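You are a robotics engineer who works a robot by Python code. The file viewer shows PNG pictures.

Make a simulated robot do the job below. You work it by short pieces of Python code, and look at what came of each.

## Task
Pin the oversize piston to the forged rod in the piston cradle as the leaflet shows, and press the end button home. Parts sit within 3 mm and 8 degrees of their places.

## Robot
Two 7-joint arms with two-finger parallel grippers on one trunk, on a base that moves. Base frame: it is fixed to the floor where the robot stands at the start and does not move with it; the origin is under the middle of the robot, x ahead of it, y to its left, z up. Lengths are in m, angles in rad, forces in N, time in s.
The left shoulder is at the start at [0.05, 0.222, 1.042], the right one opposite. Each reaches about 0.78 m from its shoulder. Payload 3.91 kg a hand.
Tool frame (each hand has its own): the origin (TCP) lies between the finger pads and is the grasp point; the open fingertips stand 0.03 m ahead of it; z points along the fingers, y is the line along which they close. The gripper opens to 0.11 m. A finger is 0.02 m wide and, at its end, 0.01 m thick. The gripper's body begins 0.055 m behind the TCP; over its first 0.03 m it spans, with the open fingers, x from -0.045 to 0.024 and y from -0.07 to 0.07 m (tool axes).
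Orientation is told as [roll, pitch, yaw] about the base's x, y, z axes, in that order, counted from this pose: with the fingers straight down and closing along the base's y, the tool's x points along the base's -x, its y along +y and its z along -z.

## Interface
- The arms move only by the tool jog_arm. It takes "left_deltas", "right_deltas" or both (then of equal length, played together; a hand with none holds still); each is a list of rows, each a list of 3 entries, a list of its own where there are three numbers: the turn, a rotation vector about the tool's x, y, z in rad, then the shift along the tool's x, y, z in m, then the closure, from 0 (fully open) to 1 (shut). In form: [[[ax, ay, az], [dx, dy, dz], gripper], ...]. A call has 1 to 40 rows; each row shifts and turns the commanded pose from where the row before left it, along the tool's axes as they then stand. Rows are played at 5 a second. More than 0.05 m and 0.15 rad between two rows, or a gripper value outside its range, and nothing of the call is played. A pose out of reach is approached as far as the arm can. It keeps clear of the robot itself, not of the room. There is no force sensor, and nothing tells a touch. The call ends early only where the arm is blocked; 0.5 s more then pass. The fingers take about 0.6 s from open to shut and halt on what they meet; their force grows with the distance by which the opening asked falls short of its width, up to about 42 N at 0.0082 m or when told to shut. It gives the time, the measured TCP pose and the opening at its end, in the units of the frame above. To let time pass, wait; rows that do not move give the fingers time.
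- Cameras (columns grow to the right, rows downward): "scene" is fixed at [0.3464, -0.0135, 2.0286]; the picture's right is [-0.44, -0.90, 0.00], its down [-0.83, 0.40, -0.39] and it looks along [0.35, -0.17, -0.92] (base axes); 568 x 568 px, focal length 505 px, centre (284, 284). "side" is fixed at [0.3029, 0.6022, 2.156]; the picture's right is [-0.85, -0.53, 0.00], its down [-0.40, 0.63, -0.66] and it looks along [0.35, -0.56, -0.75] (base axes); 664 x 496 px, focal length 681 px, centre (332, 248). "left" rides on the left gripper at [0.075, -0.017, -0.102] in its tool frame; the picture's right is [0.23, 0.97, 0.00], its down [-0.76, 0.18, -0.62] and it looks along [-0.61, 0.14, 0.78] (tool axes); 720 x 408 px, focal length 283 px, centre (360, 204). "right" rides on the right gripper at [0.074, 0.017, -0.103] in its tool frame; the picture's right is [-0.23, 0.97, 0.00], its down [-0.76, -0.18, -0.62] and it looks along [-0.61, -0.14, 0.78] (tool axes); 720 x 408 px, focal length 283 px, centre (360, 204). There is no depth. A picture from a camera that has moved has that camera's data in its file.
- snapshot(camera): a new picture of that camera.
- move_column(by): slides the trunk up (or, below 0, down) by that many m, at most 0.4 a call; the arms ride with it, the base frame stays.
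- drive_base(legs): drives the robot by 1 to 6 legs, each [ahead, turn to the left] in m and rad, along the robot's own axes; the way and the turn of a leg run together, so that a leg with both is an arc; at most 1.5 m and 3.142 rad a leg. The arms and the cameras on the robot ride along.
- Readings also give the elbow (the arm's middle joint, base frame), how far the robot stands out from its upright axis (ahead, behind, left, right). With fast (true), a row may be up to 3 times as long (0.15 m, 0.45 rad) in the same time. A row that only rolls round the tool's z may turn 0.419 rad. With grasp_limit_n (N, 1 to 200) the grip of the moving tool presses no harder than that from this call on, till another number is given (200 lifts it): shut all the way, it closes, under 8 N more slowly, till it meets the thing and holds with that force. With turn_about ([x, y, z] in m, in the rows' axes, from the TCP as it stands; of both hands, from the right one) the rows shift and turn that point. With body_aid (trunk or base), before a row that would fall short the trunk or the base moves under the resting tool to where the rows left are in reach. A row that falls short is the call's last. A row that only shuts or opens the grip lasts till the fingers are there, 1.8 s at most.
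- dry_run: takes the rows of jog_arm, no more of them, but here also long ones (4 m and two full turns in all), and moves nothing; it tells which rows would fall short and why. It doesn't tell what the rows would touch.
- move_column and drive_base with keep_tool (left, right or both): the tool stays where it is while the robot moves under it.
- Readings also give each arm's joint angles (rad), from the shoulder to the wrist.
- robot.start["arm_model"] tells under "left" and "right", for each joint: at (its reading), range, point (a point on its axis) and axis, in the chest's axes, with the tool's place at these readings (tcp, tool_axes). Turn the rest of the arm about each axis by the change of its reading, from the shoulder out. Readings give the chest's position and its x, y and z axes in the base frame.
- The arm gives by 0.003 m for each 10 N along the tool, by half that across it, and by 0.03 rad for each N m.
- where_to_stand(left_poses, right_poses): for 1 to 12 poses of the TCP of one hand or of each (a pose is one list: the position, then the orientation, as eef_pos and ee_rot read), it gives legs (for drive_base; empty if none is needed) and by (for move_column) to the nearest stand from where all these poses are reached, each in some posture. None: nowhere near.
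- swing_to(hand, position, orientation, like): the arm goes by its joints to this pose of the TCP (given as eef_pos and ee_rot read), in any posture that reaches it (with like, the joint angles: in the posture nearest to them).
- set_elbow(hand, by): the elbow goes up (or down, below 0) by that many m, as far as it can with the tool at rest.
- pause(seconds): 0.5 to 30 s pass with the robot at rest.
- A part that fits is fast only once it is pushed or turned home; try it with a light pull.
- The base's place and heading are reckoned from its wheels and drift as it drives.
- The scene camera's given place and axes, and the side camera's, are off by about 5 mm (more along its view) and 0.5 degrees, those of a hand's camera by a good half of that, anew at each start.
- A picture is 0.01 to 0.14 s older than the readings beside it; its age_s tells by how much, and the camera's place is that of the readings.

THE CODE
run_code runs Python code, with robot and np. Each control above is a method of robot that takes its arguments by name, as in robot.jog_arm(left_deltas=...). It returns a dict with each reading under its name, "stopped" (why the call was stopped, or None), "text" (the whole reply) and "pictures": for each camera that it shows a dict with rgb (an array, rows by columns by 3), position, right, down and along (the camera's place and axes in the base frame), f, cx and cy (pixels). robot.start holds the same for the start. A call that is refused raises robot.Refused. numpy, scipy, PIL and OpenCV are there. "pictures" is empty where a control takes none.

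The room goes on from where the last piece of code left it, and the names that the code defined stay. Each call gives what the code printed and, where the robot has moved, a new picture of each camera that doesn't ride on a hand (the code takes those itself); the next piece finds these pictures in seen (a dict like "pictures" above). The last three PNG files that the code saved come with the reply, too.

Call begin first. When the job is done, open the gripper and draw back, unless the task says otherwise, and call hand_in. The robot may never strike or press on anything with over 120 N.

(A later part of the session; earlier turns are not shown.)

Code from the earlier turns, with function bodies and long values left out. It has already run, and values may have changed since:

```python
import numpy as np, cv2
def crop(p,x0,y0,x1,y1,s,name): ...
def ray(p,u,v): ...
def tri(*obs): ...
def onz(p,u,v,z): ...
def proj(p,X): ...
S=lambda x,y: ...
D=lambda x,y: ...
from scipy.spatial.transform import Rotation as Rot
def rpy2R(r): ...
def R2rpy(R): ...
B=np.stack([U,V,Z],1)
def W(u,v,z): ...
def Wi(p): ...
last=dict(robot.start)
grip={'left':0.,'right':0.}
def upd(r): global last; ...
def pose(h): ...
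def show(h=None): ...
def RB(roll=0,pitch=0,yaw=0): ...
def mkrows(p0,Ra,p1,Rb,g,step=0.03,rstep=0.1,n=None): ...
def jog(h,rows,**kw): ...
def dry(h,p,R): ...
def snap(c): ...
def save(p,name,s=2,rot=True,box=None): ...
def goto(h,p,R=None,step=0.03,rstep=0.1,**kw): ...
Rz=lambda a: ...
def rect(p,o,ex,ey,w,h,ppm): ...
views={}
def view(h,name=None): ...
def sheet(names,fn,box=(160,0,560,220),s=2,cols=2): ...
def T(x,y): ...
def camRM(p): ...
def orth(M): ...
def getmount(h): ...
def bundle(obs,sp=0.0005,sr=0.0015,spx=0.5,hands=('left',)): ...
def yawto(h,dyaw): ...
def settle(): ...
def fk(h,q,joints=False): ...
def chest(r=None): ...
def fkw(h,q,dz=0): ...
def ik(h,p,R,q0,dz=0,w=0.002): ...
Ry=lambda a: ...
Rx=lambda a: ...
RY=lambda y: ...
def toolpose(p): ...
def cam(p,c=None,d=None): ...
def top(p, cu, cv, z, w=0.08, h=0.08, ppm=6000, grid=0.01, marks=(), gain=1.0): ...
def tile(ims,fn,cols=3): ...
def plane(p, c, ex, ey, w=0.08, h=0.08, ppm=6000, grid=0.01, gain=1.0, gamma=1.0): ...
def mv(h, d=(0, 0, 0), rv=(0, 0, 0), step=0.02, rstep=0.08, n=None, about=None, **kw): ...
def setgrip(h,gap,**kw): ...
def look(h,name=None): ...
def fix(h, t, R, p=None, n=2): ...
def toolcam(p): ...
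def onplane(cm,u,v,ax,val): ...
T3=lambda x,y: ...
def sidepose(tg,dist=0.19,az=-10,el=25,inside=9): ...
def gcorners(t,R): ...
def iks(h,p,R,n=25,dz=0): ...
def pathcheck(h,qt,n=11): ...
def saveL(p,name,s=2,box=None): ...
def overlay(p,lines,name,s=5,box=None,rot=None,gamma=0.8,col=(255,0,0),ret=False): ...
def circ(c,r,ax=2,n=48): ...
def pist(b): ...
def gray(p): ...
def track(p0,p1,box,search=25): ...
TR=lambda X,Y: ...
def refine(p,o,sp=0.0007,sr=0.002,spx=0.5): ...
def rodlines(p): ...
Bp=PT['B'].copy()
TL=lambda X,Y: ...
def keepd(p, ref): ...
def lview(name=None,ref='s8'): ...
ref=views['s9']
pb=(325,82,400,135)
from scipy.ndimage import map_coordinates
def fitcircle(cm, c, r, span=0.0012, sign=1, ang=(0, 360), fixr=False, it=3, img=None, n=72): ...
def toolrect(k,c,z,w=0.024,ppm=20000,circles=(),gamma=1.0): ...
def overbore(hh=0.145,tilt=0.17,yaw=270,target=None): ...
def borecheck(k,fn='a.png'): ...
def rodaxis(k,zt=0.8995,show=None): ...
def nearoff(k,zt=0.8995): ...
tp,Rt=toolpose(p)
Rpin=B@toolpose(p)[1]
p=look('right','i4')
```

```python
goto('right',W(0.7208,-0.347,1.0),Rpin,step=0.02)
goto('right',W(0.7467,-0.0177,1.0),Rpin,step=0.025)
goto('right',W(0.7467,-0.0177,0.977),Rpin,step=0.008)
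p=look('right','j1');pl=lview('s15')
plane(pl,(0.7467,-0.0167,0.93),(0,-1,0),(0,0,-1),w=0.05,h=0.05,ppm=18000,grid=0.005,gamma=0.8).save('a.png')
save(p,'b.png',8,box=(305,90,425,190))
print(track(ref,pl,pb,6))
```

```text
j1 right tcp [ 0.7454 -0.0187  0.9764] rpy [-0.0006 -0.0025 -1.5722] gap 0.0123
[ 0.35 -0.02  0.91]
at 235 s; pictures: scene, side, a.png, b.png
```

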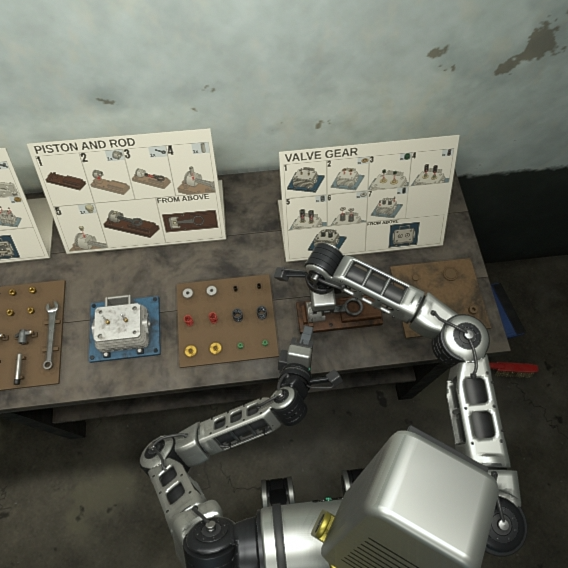

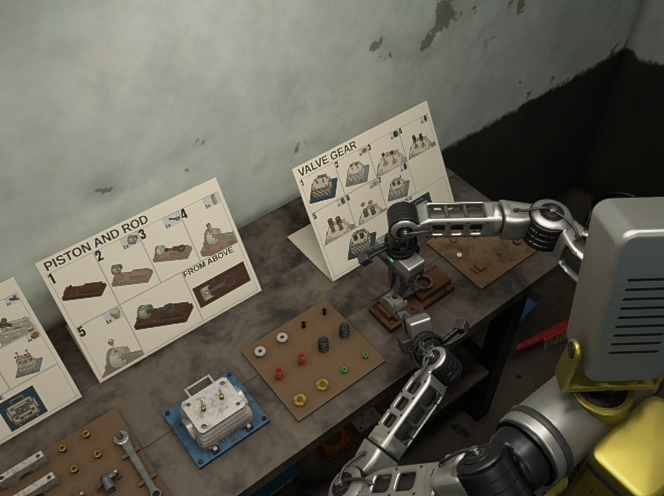

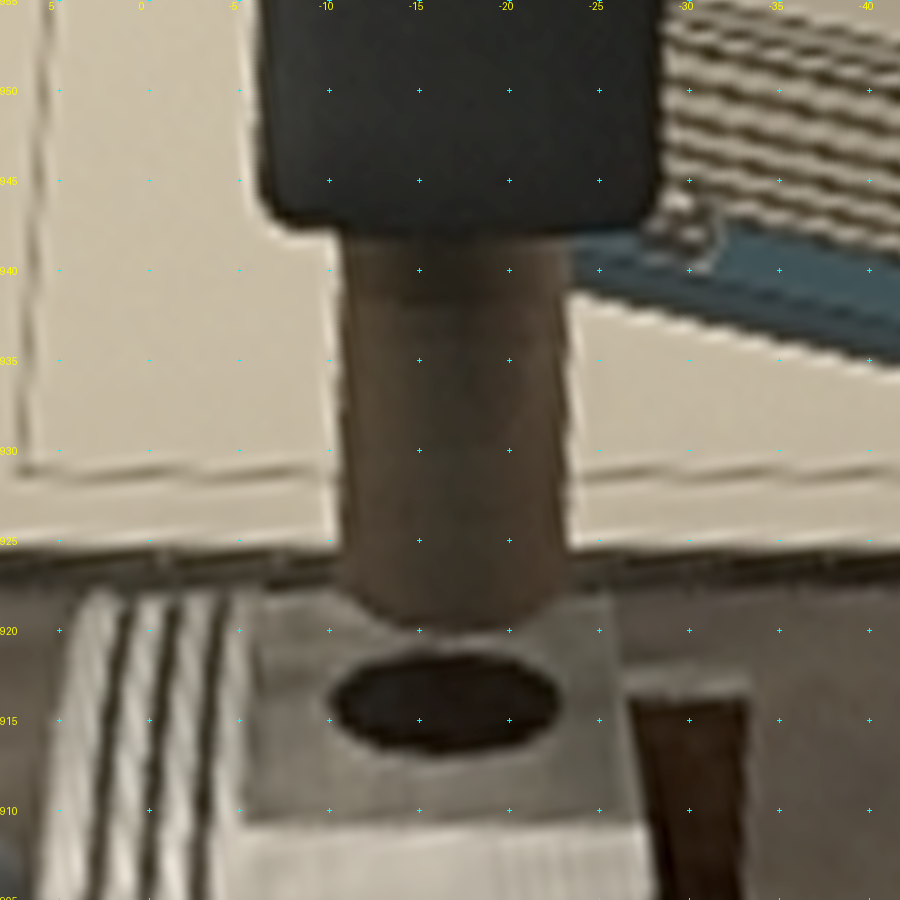

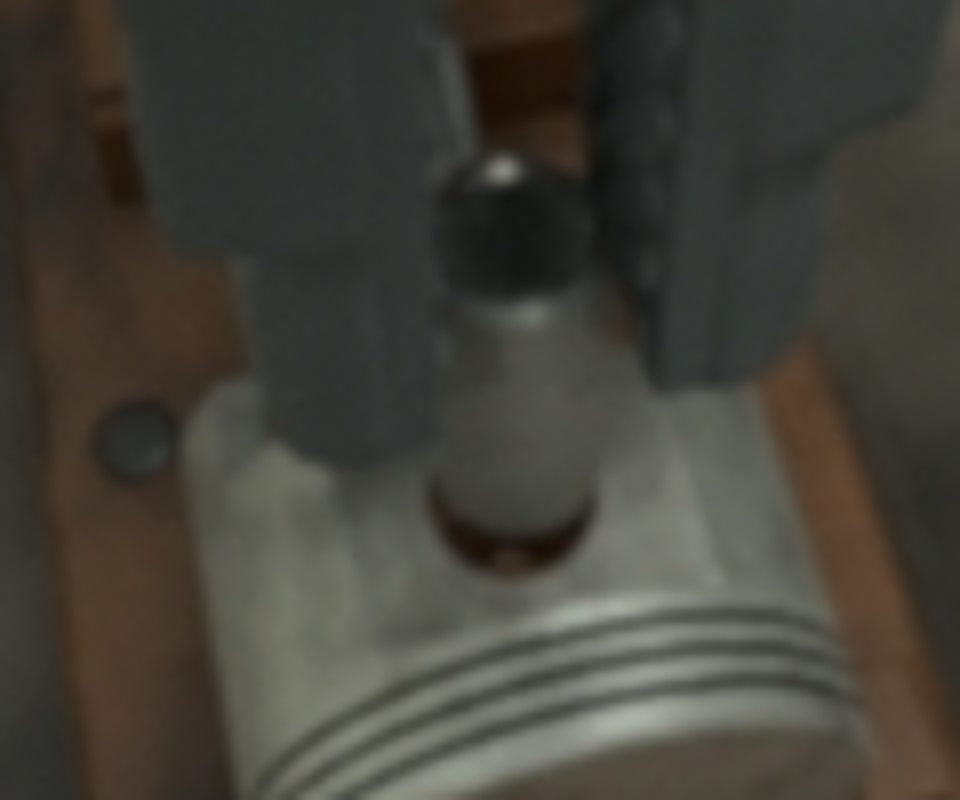

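```python
def pinv(pl,z0=0.926,z1=0.937):
    cm=cam(pl);g=gray(cm);vs=np.arange(-0.03,-0.003,0.00005);zs=np.linspace(z0,z1,23)
    X=np.stack([np.full((len(zs),len(vs)),0.7467),vs+0*zs[:,None],zs[:,None]+0*vs],-1);uv=proj(cm,X)-0.5
    I=map_coordinates(g,[uv[...,1],uv[...,0]],order=3);out=[]
    for part in (I[:11],I[12:]):
        G=np.gradient(part.mean(0));e=[]
        for sg in (-1,1):
            gg=np.clip(sg*G-0.5*(sg*G).max(),0,None);e.append((gg*vs).sum()/gg.sum())
        out.append(((e[0]+e[1])/2*1000,(e[1]-e[0])*1000))
    return np.array(out)
print(pinv(pl),fitcircle(cam(pl),Bp,0.0064,span=0.0015,fixr=True),fitcircle(cam('s14'),Bp,0.0064,span=0.0015))
tc=toolcam('j1')
print(fitcircle(tc,[0.0017,0.001,0.0602],0.0064,span=0.0012,ang=(-45,75),fixr=True,it=5))
print(fitcircle(tc,[0.0012,0.0,0.0538],0.0056,span=0.0012,ang=(-35,65),fixr=True,it=5,sign=-1))
tile([toolrect('j1',(0.002,0),0.0602,w=0.024,ppm=20000,circles=[(0.0012,0.0001,0.0064)],gamma=0.7),toolrect('j1',(0.002,0),0.0538,w=0.024,ppm=20000,circles=[(0.0012,0.0001,0.0056)],gamma=0.7),toolrect('j1',(0.002,0),0.0218,w=0.024,ppm=20000,circles=[(0.0012,0.0001,0.0062)],gamma=0.7)],'a.png')
```

```text
[[-16.8584  12.7788]
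 [-16.8965  12.8488]] (array([ 0.7459, -0.0165,  0.9163]), 0.0064, 0.089) (array([ 0.746 , -0.0168,  0.9163]), np.float64(0.00643), 0.088)
(array([0.001 , 0.0007, 0.0602]), 0.0064, 0.062)
(array([0.0015, 0.0003, 0.0538]), 0.0056, 0.046)
at 235 s; pictures: a.png
```

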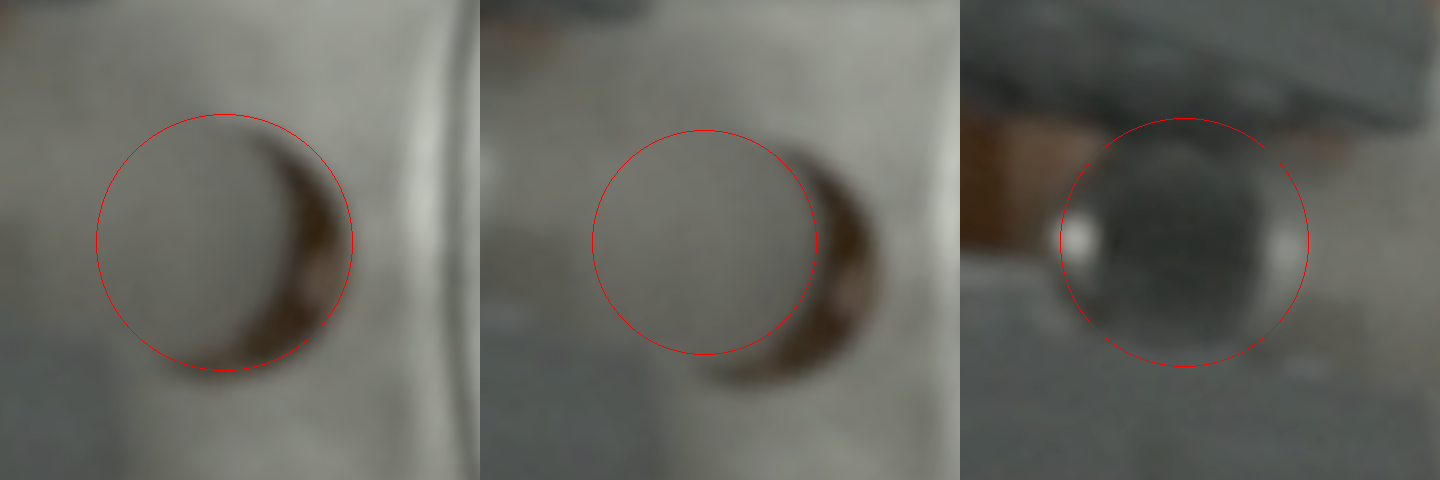

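```python
mv('right',(0.0004,0.0004,-0.004),n=4);p=look('right','j2');pl=lview('s16')
def flatv(pl):
    # centre of the bore from its near arc
    return fitcircle(cam(pl),[0.746,-0.0165,0.9163],0.0064,span=0.0012,fixr=True,ang=(95,265),it=4)
print(pinv(pl),flatv(pl),'earlier',flatv(views['s15']),flatv(views['s14']))
tc=toolcam('j2')
print(fitcircle(tc,[0.001,0.0003,0.056],0.0064,span=0.0010,ang=(-45,75),fixr=True,it=5))
tile([toolrect('j2',(0.002,0),0.056,w=0.024,ppm=20000,circles=[(0.0012,0.0003,0.0064)],gamma=0.7),toolrect('j1',(0.002,0),0.056,w=0.024,ppm=20000,circles=[(0.0012,0.0003,0.0064)],gamma=0.7)],'b.png',2)
plane(pl,(0.7467,-0.0167,0.925),(0,-1,0),(0,0,-1),w=0.04,h=0.04,ppm=20000,grid=0.005,gamma=0.8).save('a.png')
```

```text
j2 right tcp [ 0.7471 -0.0181  0.9732] rpy [-0.0003 -0.0026 -1.5719] gap 0.0123
[[-17.106   12.7243]
 [-17.1116  12.652 ]] (array([ 0.7461, -0.0164,  0.9163]), 0.0064, 0.09) earlier (array([ 0.7461, -0.0165,  0.9163]), 0.0064, 0.085) (array([ 0.7461, -0.0168,  0.9163]), 0.0064, 0.089)
(array([ 0.0015, -0.0009,  0.056 ]), 0.0064, 0.053)
at 236 s; pictures: scene, side, b.png, a.png
```

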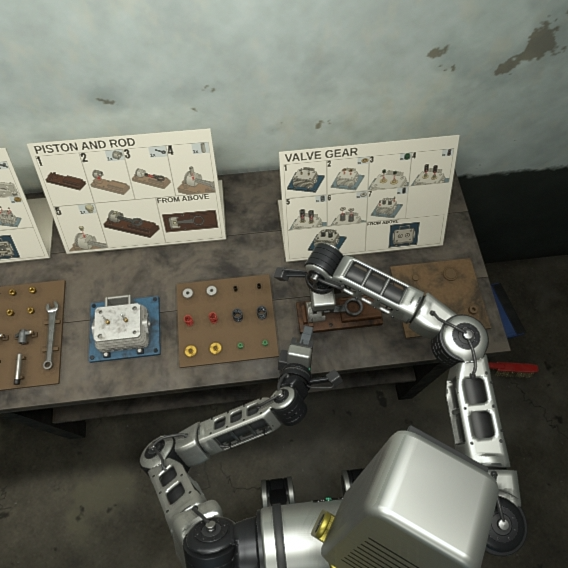

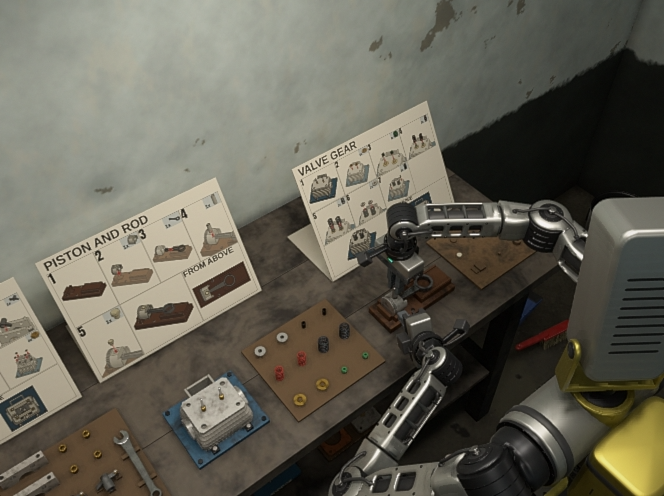

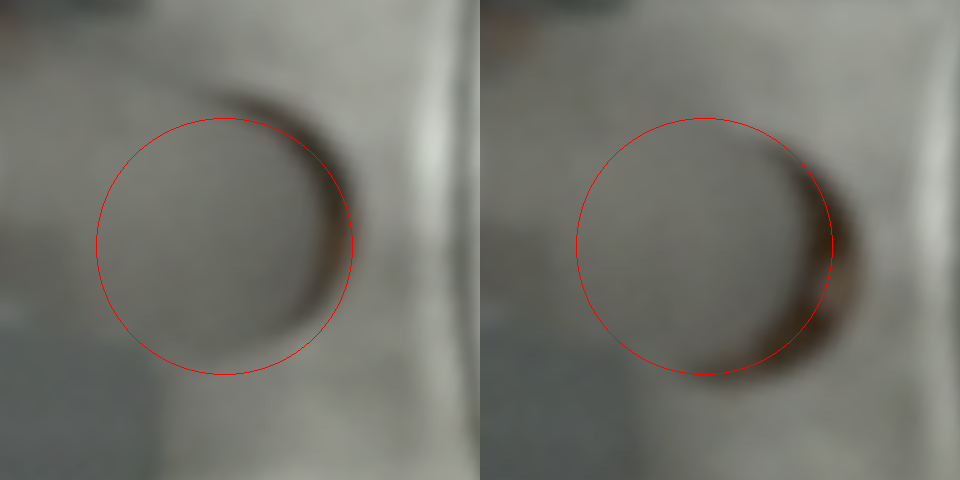

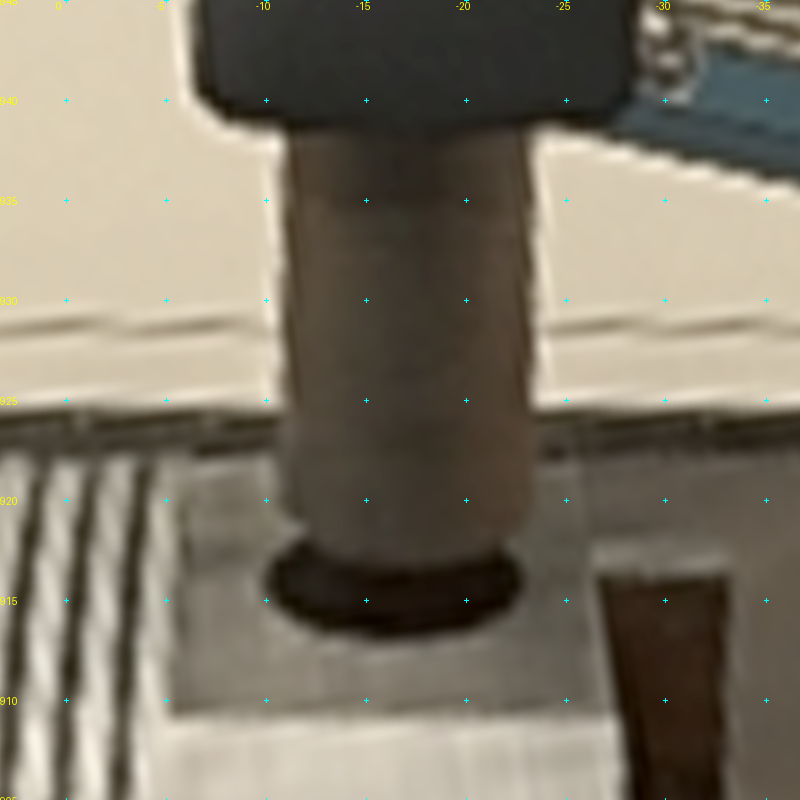

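```python
def edgey(k,y0,z,x0=-0.004,x1=0.008,sg=1,span=0.002):
    cm=toolcam(k);g=gray(cm);ys=y0+np.arange(-span,span,0.00005);xs=np.linspace(x0,x1,25)
    X=np.stack([xs[:,None]+0*ys,ys+0*xs[:,None],np.full((25,len(ys)),z)],-1);uv=proj(cm,X)-0.5
    G=sg*np.gradient(map_coordinates(g,[uv[...,1],uv[...,0]],order=3).mean(0));G=np.clip(G-0.5*G.max(),0,None);return (G*ys).sum()/G.sum()
def pinbottom(pl):
    cm=cam(pl);g=gray(cm);zs=np.arange(0.93,0.95,0.00005);vs=np.concatenate([np.linspace(-0.0255,-0.024,5),np.linspace(-0.0098,-0.009,9)])[5:]
    X=np.stack([np.full((len(vs),len(zs)),0.7467),vs[:,None]+0*zs,zs+0*vs[:,None]],-1);uv=proj(cm,X)-0.5
    G=-np.gradient(map_coordinates(g,[uv[...,1],uv[...,0]],order=3).mean(0));G=np.clip(G-0.5*G.max(),0,None);return (G*zs).sum()/G.sum()
f1=pinbottom(views['s15'])
def measure(k,pl):
    zt=0.0602+(pinbottom(pl)-f1)
    a=fitcircle(toolcam(k),[0.0012,0.0,zt],0.0064,span=0.0012,ang=(-45,75),fixr=True,it=5)
    ey=edgey(k,-0.0135,zt)
    dv=flatv(pl)[0][1]*1000-pinv(pl,0.926,0.934)[:,0].mean()
    print(k,'height',round((zt-0.0538)*1000,1),'bore arc',a[0][:2]*1000,'edge y',round(ey*1000,2),'dv',round(dv,2));return a[0][1]*1000-0.25,dv,ey
measure('j1',views['s15']);du,dv,ey=measure('j2',views['s16'])
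for i in range(5):
    if abs(du)<0.15 and abs(dv)<0.15: break
    mv('right',(du*0.0007,dv*0.0007,-0.0002),n=1);settle();p=view('right','j3');pl=lview('s17');du,dv,ey=measure('j3',pl)
tile([toolrect('j3',(0.002,0),0.056,w=0.036,ppm=20000,circles=[(0.0012,0.0003,0.0064)],gamma=0.7)],'b.png',1)
plane(pl,(0.7467,-0.0167,0.925),(0,-1,0),(0,0,-1),w=0.04,h=0.04,ppm=20000,grid=0.005,gamma=0.8).save('a.png')
```

```text
j1 height 6.4 bore arc [1.0494 0.6801] edge y -12.98 dv 0.41
j2 height 2.9 bore arc [ 1.2283 -0.9334] edge y -14.7 dv 0.75
j3 height 2.4 bore arc [1.1083 0.098 ] edge y -13.52 dv 0.4
j3 height 2.4 bore arc [1.0427 0.1548] edge y -13.53 dv 0.35
j3 height 1.1 bore arc [0.3875 0.0904] edge y -13.57 dv -0.64
j3 height 1.1 bore arc [1.2166 0.1967] edge y -13.48 dv 0.32
j3 height 0.6 bore arc [0.506  0.1486] edge y -13.57 dv -0.61
at 241 s; pictures: scene, side, b.png, a.png
```

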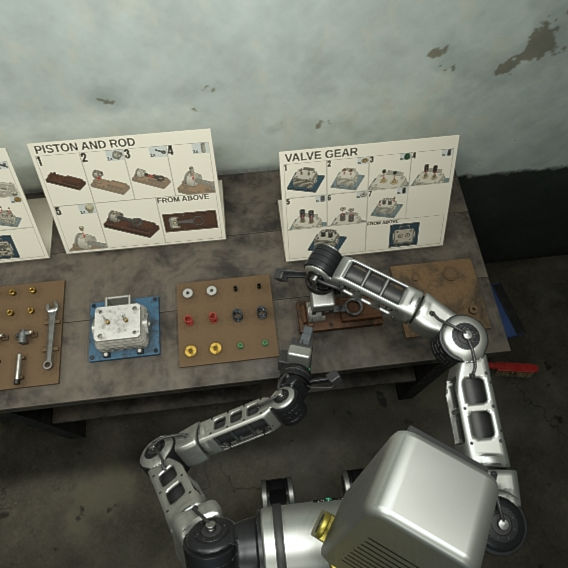

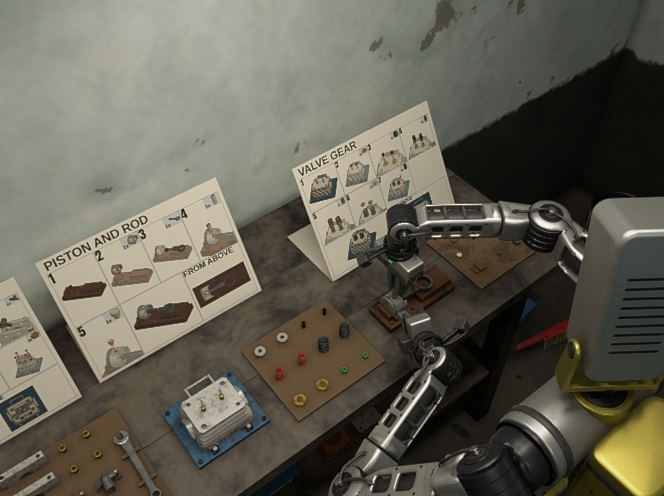

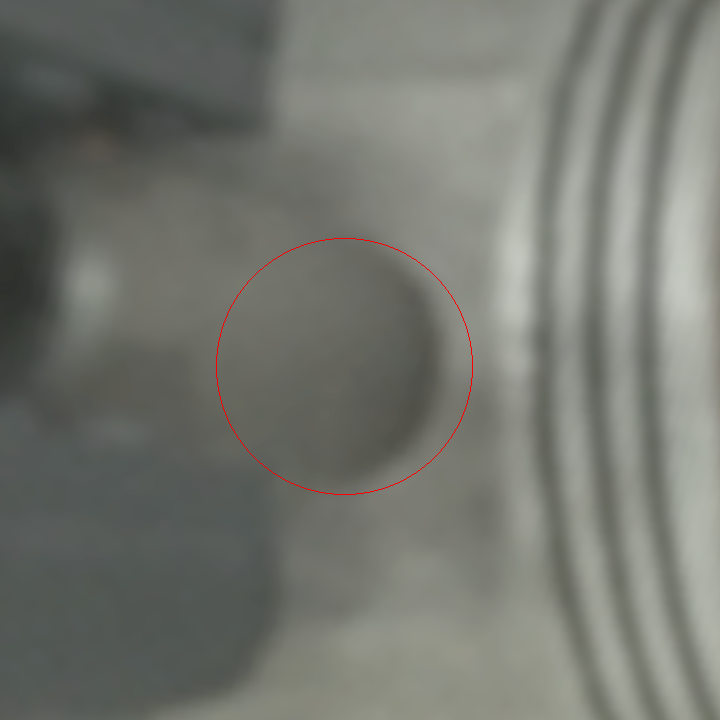

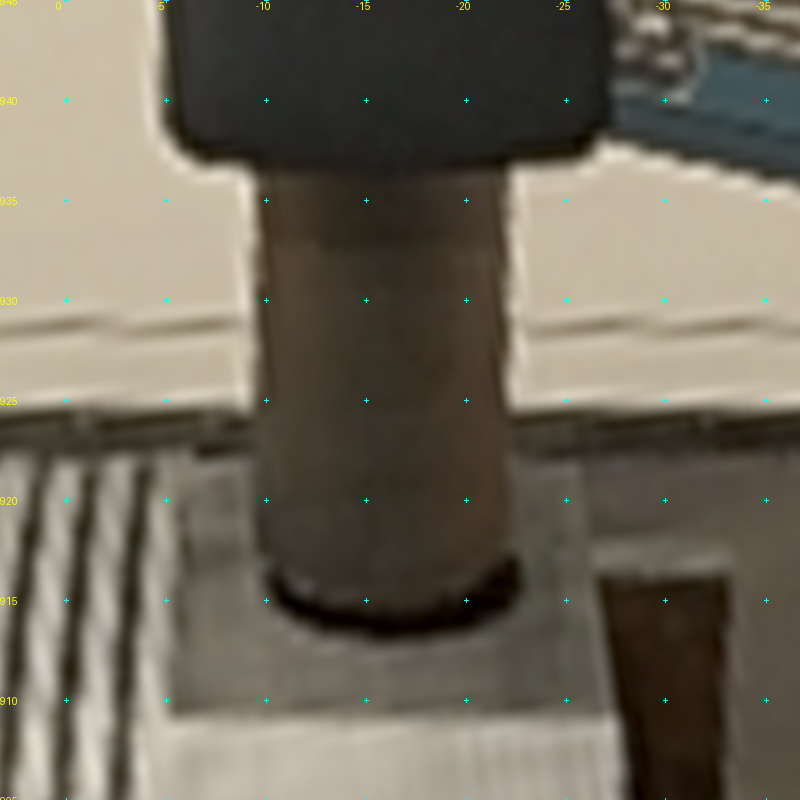

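```python
def wrist(du,dv,L=0.244):
    # shift the tip by turning about the wrist centre (yaw 270: tool x=+v, tool y=+u)
    return jog('right',[[[-du/L,dv/L,0],[0,0,0],grip['right']]],turn_about=[0,0,-0.19])
for i in range(3):
    wrist(0,dv*0.0008);settle();p=view('right','j3');pl=lview('s17');du,dv,ey=measure('j3',pl)
    if abs(dv)<0.25: break
refL=pl;refR=p
pb2=(352,80,400,135)
def status(tag=''):
    settle();p=view('right','j4');pl=lview('s18')
    print(tag,'tcp',toolpose(p)[0],'piston',track(refL,pl,pb2,6),'pin top in hand',track(refR,p,(352,150,372,174),6),'gap',last['right_finger_gap']);return p,pl
if abs(dv)<0.4:
    for i in range(3):
        mv('right',(0,0,-0.0013),n=2);p,pl=status(i)
plane(pl,(0.7467,-0.0167,0.925),(0,-1,0),(0,0,-1),w=0.04,h=0.04,ppm=20000,grid=0.005,gamma=0.8).save('a.png')
save(p,'b.png',8,box=(305,90,425,190))
```

```text
j3 height 0.5 bore arc [1.4377 0.4464] edge y -13.18 dv 0.38
j3 height 0.4 bore arc [1.5048 0.4524] edge y -13.21 dv 0.47
j3 height 0.5 bore arc [1.4638 0.4179] edge y -13.22 dv 0.43
at 244 s; pictures: scene, side, a.png, b.png
```

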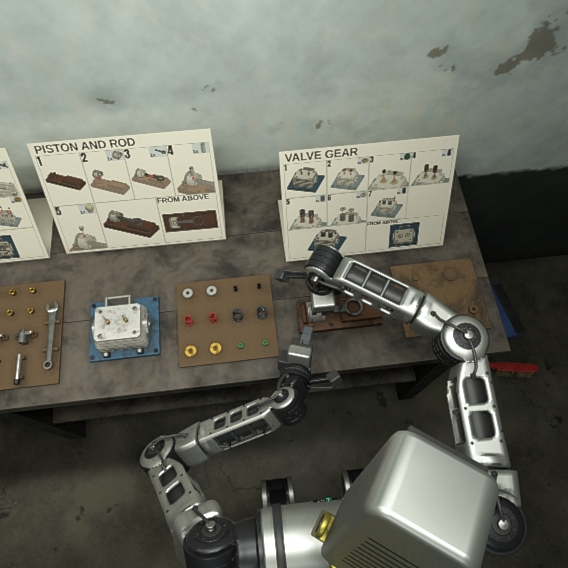

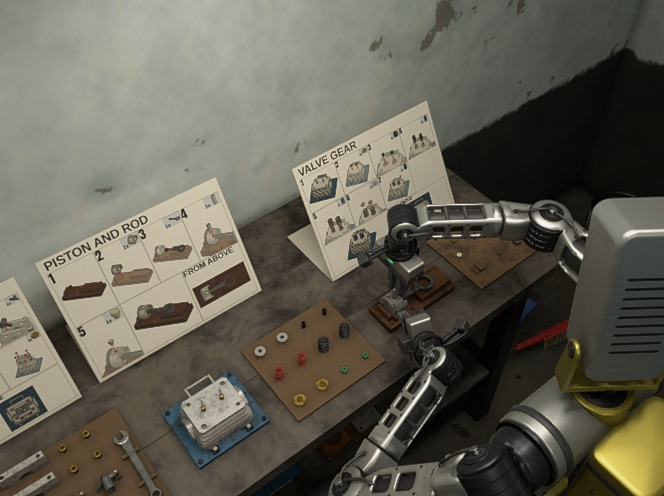

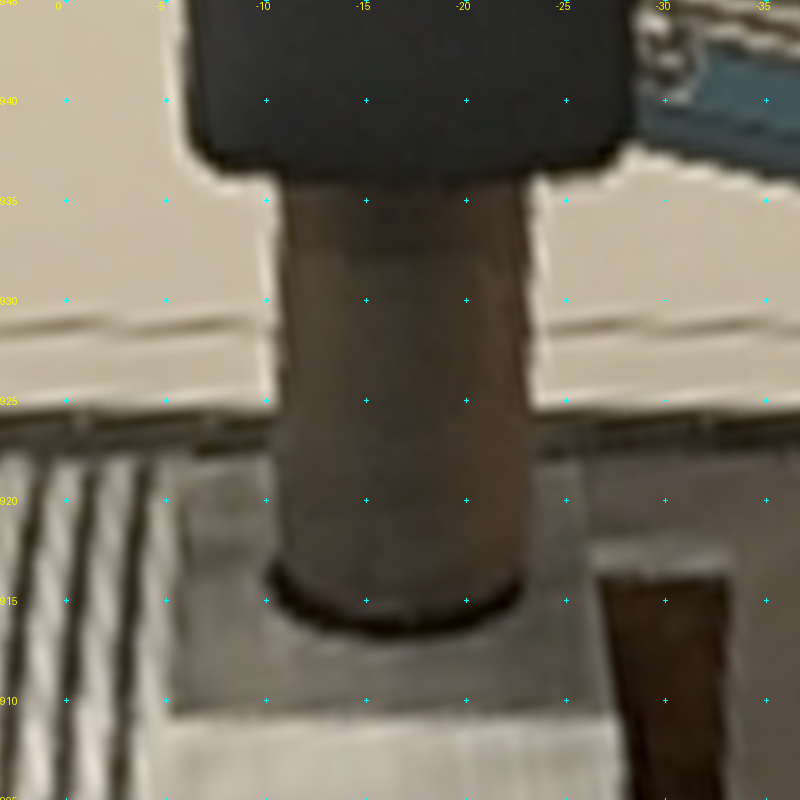

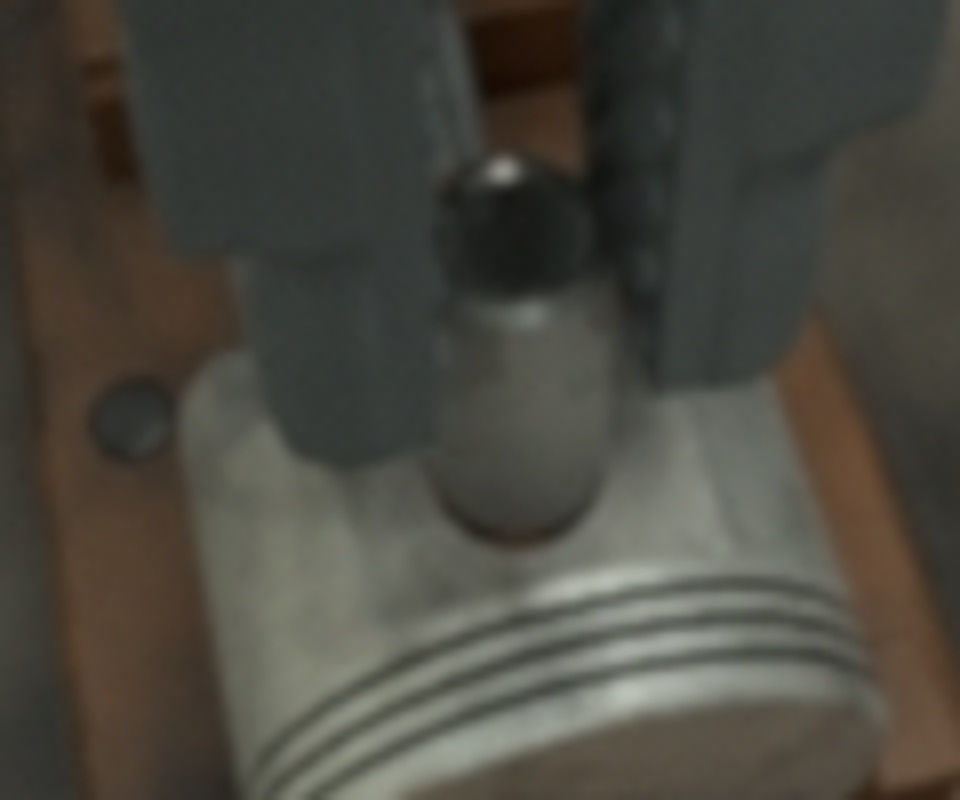

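```python
for i in range(4):
    mv('right',(0,0.0001 if i==0 else 0,-0.0012),n=2);p,pl=status(i)
    if np.abs(track(refR,p,(352,150,372,174),6)[:2]).max()>1.0: break
plane(pl,(0.7467,-0.0167,0.925),(0,-1,0),(0,0,-1),w=0.04,h=0.04,ppm=20000,grid=0.005,gamma=0.8).save('a.png')
save(p,'b.png',8,box=(305,90,425,190))
```

```text
0 tcp [ 0.7461 -0.0165  0.9705] piston [0.04 0.01 1.  ] pin top in hand [ 0.02 -0.02  1.  ] gap 0.0123
1 tcp [ 0.7455 -0.0169  0.9692] piston [ 0.08 -0.    1.  ] pin top in hand [ 0.01 -0.02  1.  ] gap 0.0123
2 tcp [ 0.7465 -0.0169  0.9688] piston [-0.91  0.22  0.97] pin top in hand [ 0.01 -0.03  1.  ] gap 0.0123
3 tcp [ 0.7464 -0.0163  0.9678] piston [-0.82  0.2   0.97] pin top in hand [ 0.   -0.02  1.  ] gap 0.0123
at 249 s; pictures: scene, side, a.png, b.png
```

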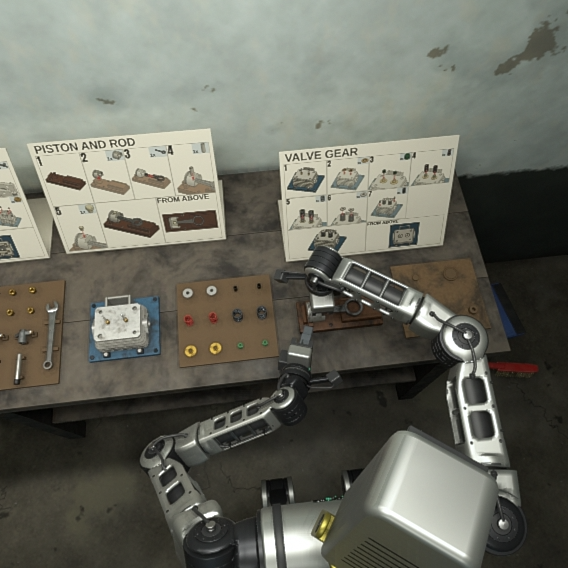

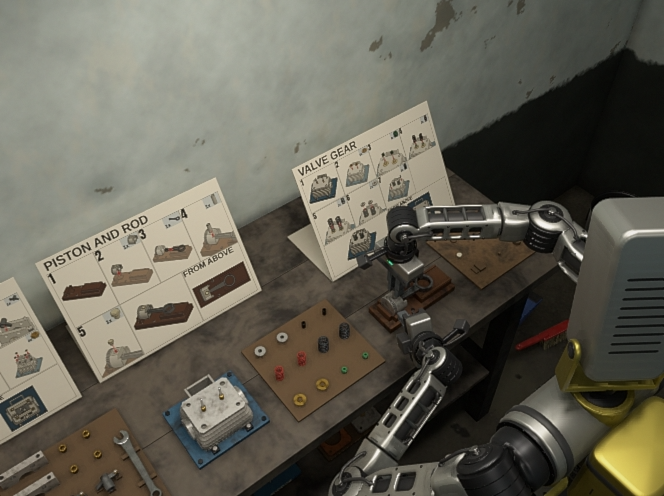

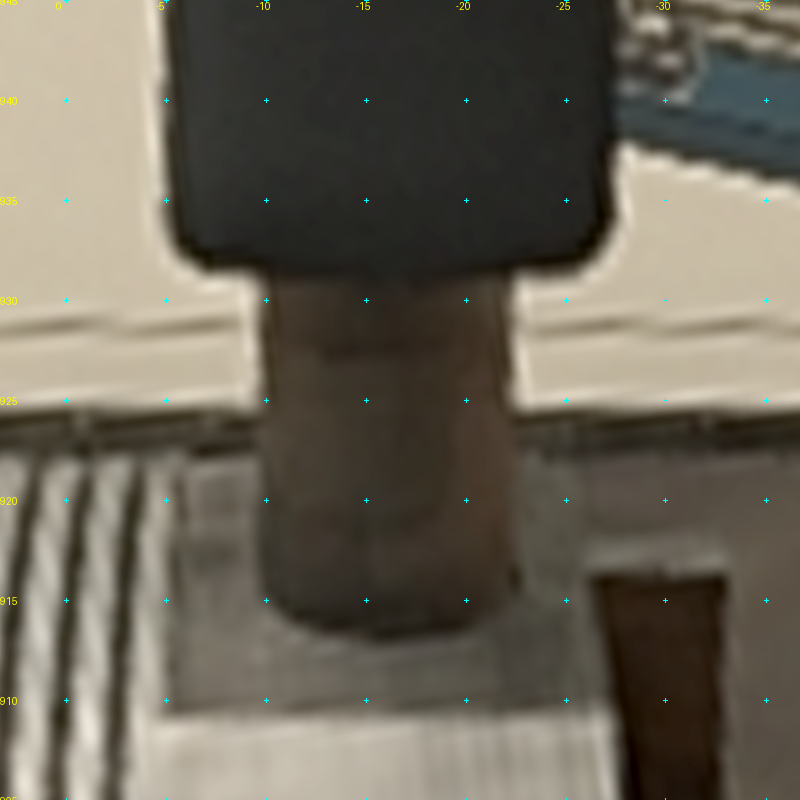

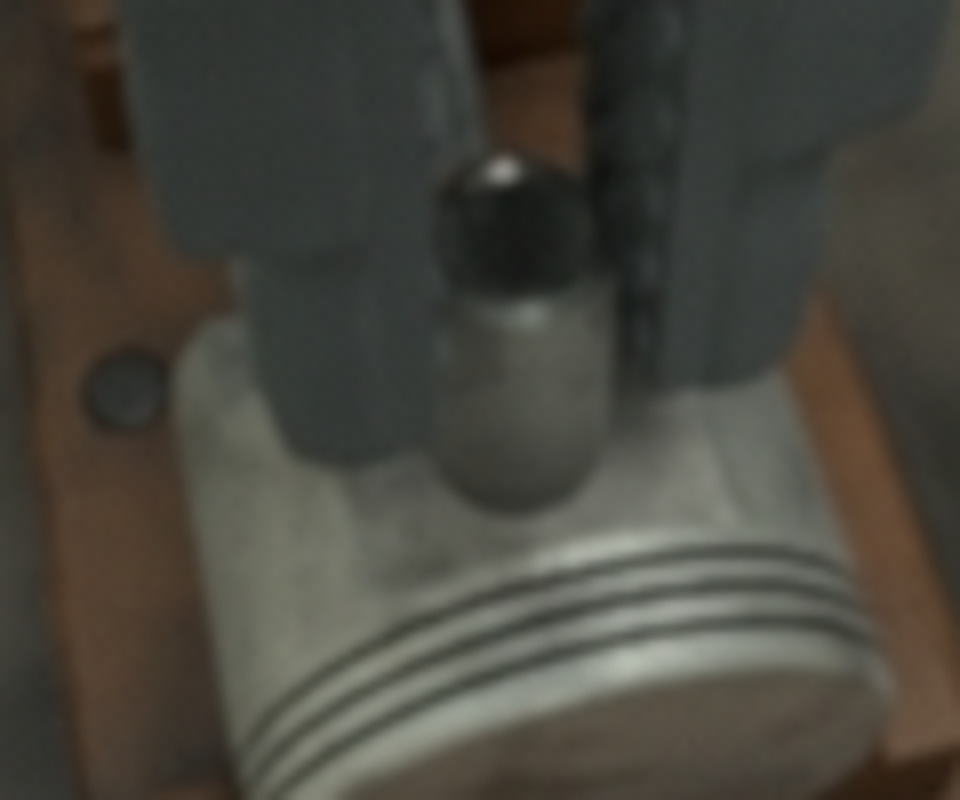

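```python
rb2=(358,30,385,75)
for i,dz in enumerate([0.003,0.003,0.003,0.0015,0.0015,0.0015,0.0015]):
    mv('right',(0,-0.0001 if i==0 else 0,-dz),n=3);p,pl=status(i);print('    rod',track(refL,pl,rb2,6))
    if np.abs(track(refR,p,(352,150,372,174),6)[:2]).max()>0.8: break
plane(pl,(0.7467,-0.025,0.91),(0,-1,0),(0,0,-1),w=0.07,h=0.06,ppm=14000,grid=0.005,gamma=0.8).save('a.png')
save(p,'b.png',8,box=(305,90,425,190))
```

```text
0 tcp [ 0.7453 -0.0168  0.9648] piston [ 0.47 -0.08  0.99] pin top in hand [-0.   -0.03  1.  ] gap 0.0123
    rod [ 0.   -0.01  0.99]
1 tcp [ 0.7459 -0.0174  0.9615] piston [ 0.36 -0.04  0.99] pin top in hand [-0.02 -0.03  0.99] gap 0.0123
    rod [0.   0.06 0.99]
2 tcp [ 0.7458 -0.0173  0.958 ] piston [ 0.23 -0.01  0.99] pin top in hand [-0.01 -0.03  0.99] gap 0.0123
    rod [-0.01  0.06  0.99]
3 tcp [ 0.7459 -0.0169  0.9562] piston [ 0.42 -0.02  0.98] pin top in hand [ 0.   -0.01  0.99] gap 0.0123
    rod [-0.01  0.05  0.99]
4 tcp [ 0.7466 -0.0172  0.955 ] piston [0.7  0.05 0.97] pin top in hand [ 0.   -0.02  0.98] gap 0.0123
    rod [-0.01  0.01  0.99]
5 tcp [ 0.7457 -0.017   0.953 ] piston [1.04 0.05 0.96] pin top in hand [ 0.   -0.01  0.98] gap 0.0123
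    rod [0.01 0.16 0.98]
6 tcp [ 0.7457 -0.0165  0.9524] piston [1.14 0.05 0.96] pin top in hand [-0.   -0.01  0.98] gap 0.0123
    rod [0.01 0.26 0.97]
at 258 s; pictures: scene, side, a.png, b.png
```

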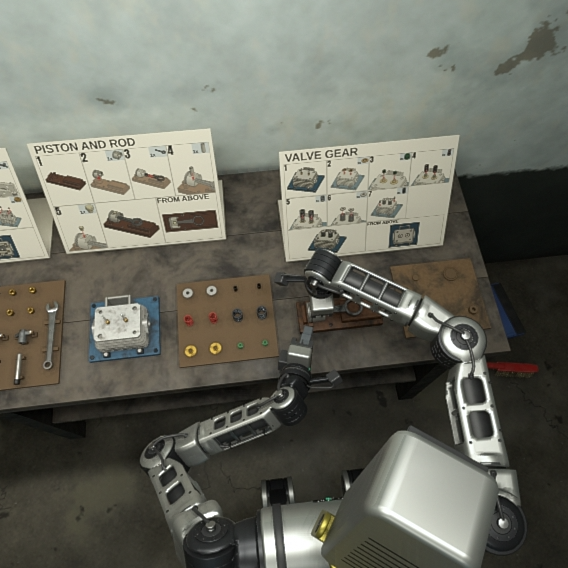

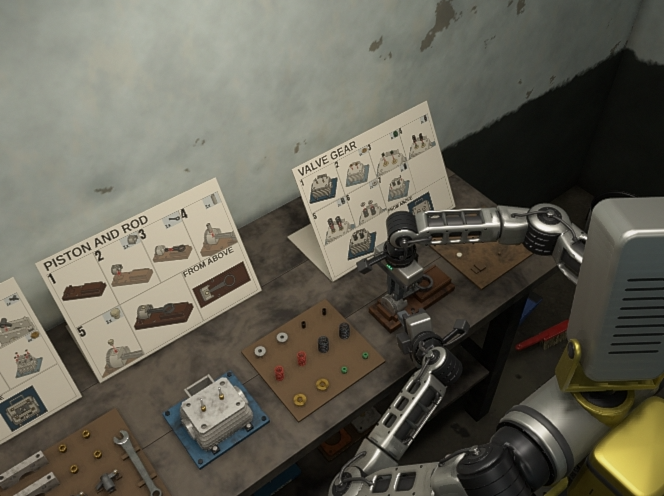

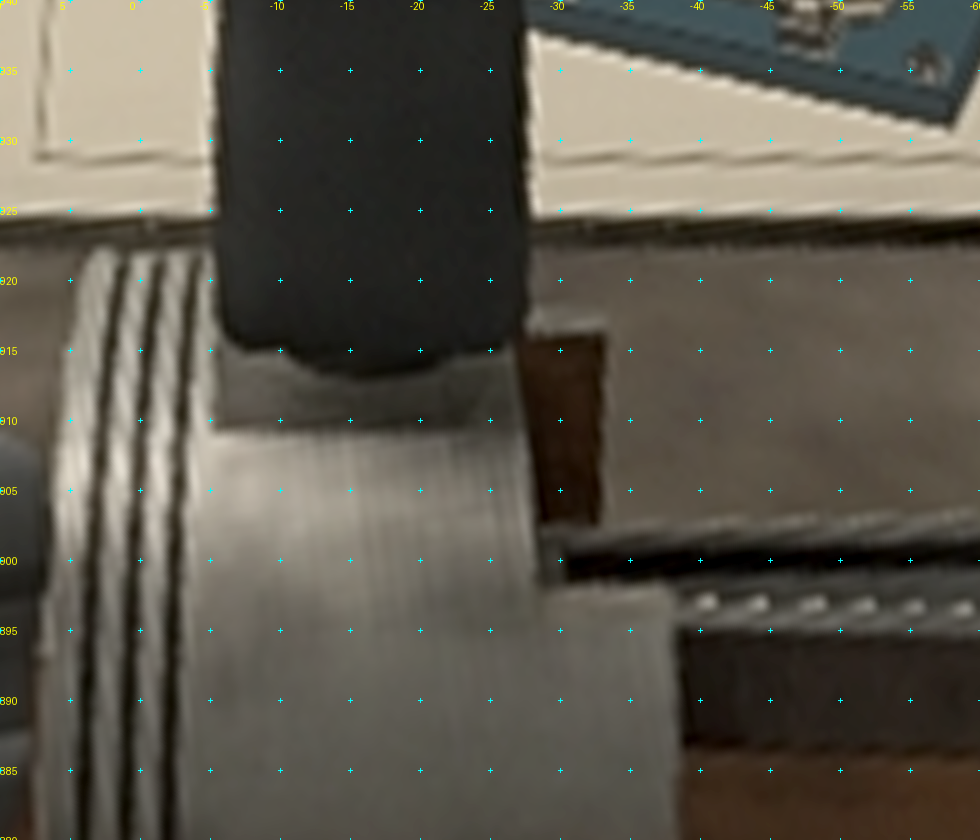

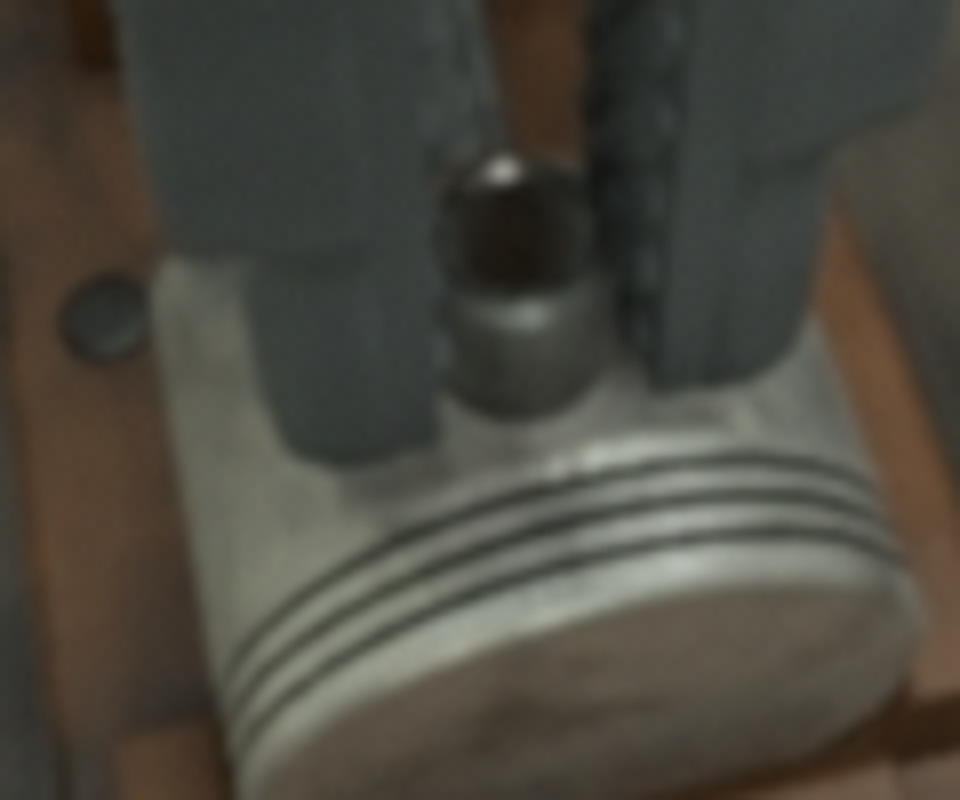

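```python
setgrip('right',0.022);settle()
p=view('right','j5')
mv('right',(0,0,0.02),step=0.007);p=look('right','j6');pl=lview('s19')
tile([toolrect('j5',(0.002,0),0.035,w=0.04,ppm=14000,gamma=0.7),toolrect('j6',(0.002,0),0.055,w=0.04,ppm=14000,gamma=0.7)],'b.png',2)
plane(pl,(0.7467,-0.025,0.91),(0,-1,0),(0,0,-1),w=0.07,h=0.06,ppm=14000,grid=0.005,gamma=0.8).save('a.png')
```

```text
j6 right tcp [ 0.7464 -0.0165  0.9725] rpy [ 0.0048 -0.0034 -1.5784] gap 0.0223
at 260 s; pictures: scene, side, b.png, a.png
```

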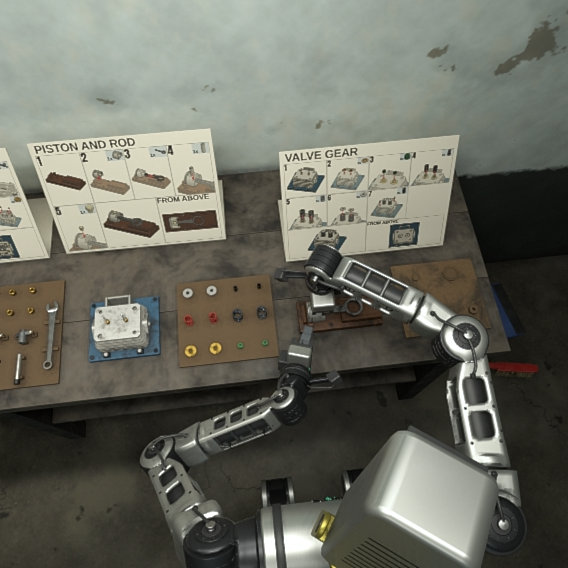

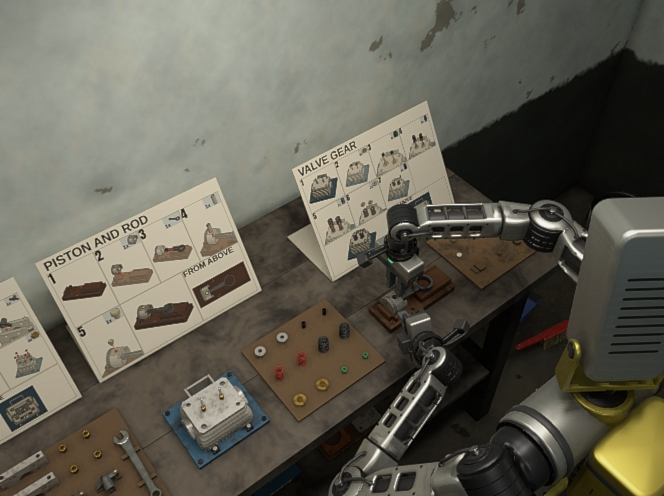

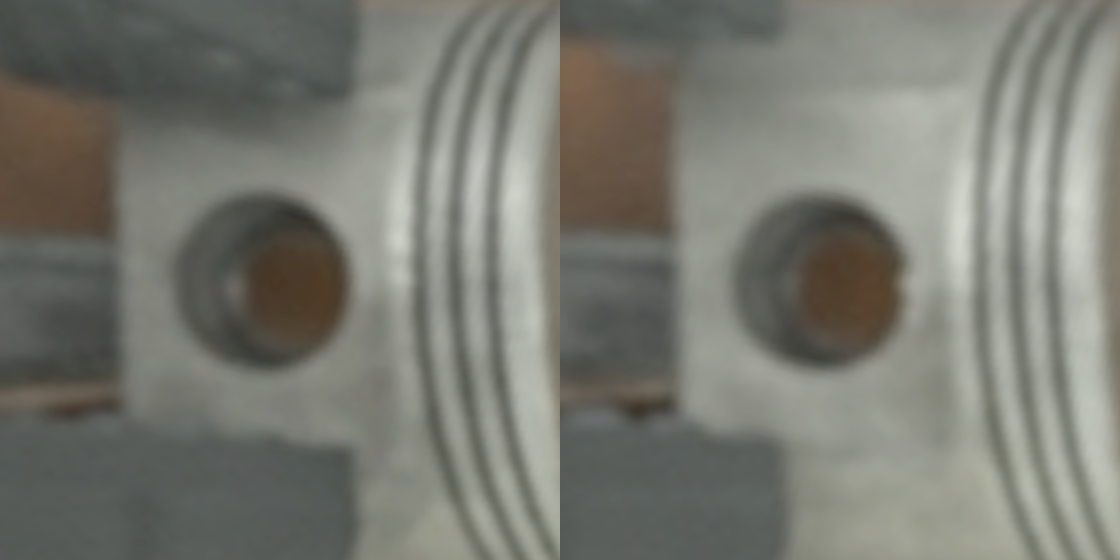

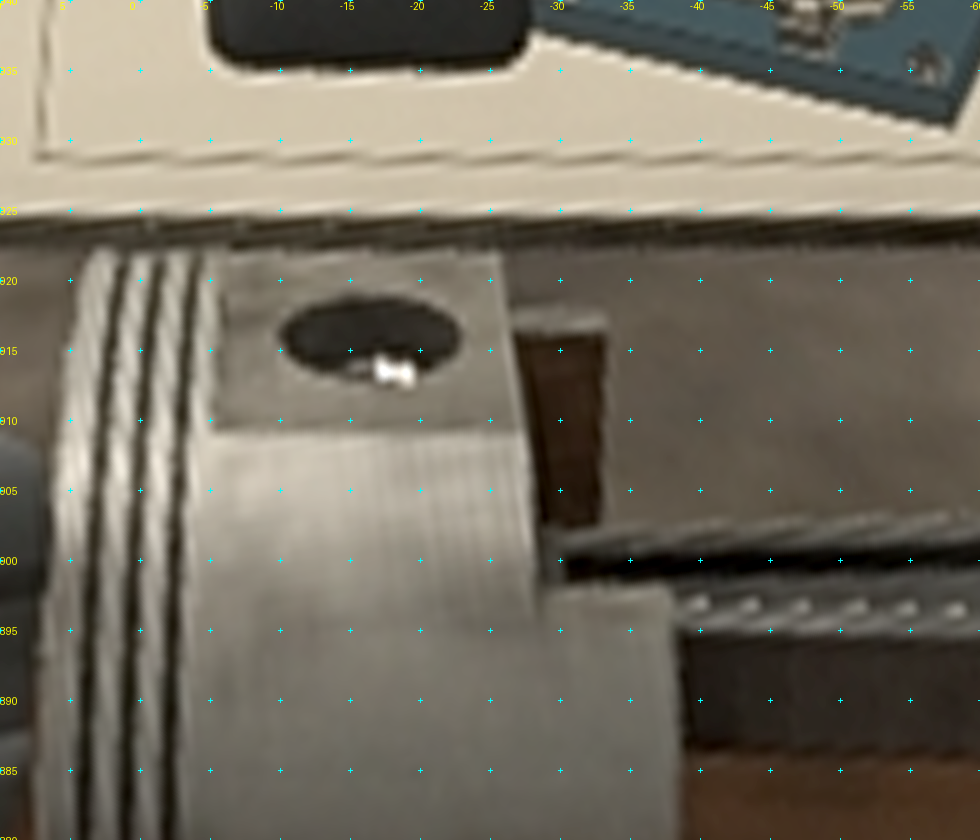

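```python
goto('right',W(0.75,-0.05,1.0),RY(270),step=0.02)
setgrip('right',0.026)
goto('right',W(0.7742,-0.259,0.97),RY(270),step=0.03)
goto('right',W(0.7742,-0.259,0.915),RY(270),step=0.01)
p=look('right','b1')
def btnfit(k,z=0.8708):
    return fitcircle(cam(k),[0.7742,-0.2582,z],0.006,span=0.002,sign=-1,it=4)
print(btnfit('b1'))
top('b1',0.7742,-0.2582,0.8708,w=0.04,h=0.04,ppm=16000,grid=0.005,marks=[(0.7742,-0.2582,0.0062)]).save('b.png')
bl=lambda c:[circ([c[0],c[1],0.8708],0.0056),circ([c[0],c[1],0.870],0.0063),circ([c[0],c[1],0.866],0.0063),circ([c[0],c[1],0.8592],0.0038)]
tile([overlay(k,bl((0.7742,-0.2582)),None,s=8) for k in ['n2','n1','m9','b1']],'a.png',2)
```

```text
b1 right tcp [ 0.7738 -0.2596  0.9139] rpy [ 0.0014  0.002  -1.5698] gap 0.0262
(array([ 0.7751, -0.2566,  0.8708]), np.float64(0.00663), 0.397)
at 267 s; pictures: scene, side, b.png, a.png
```

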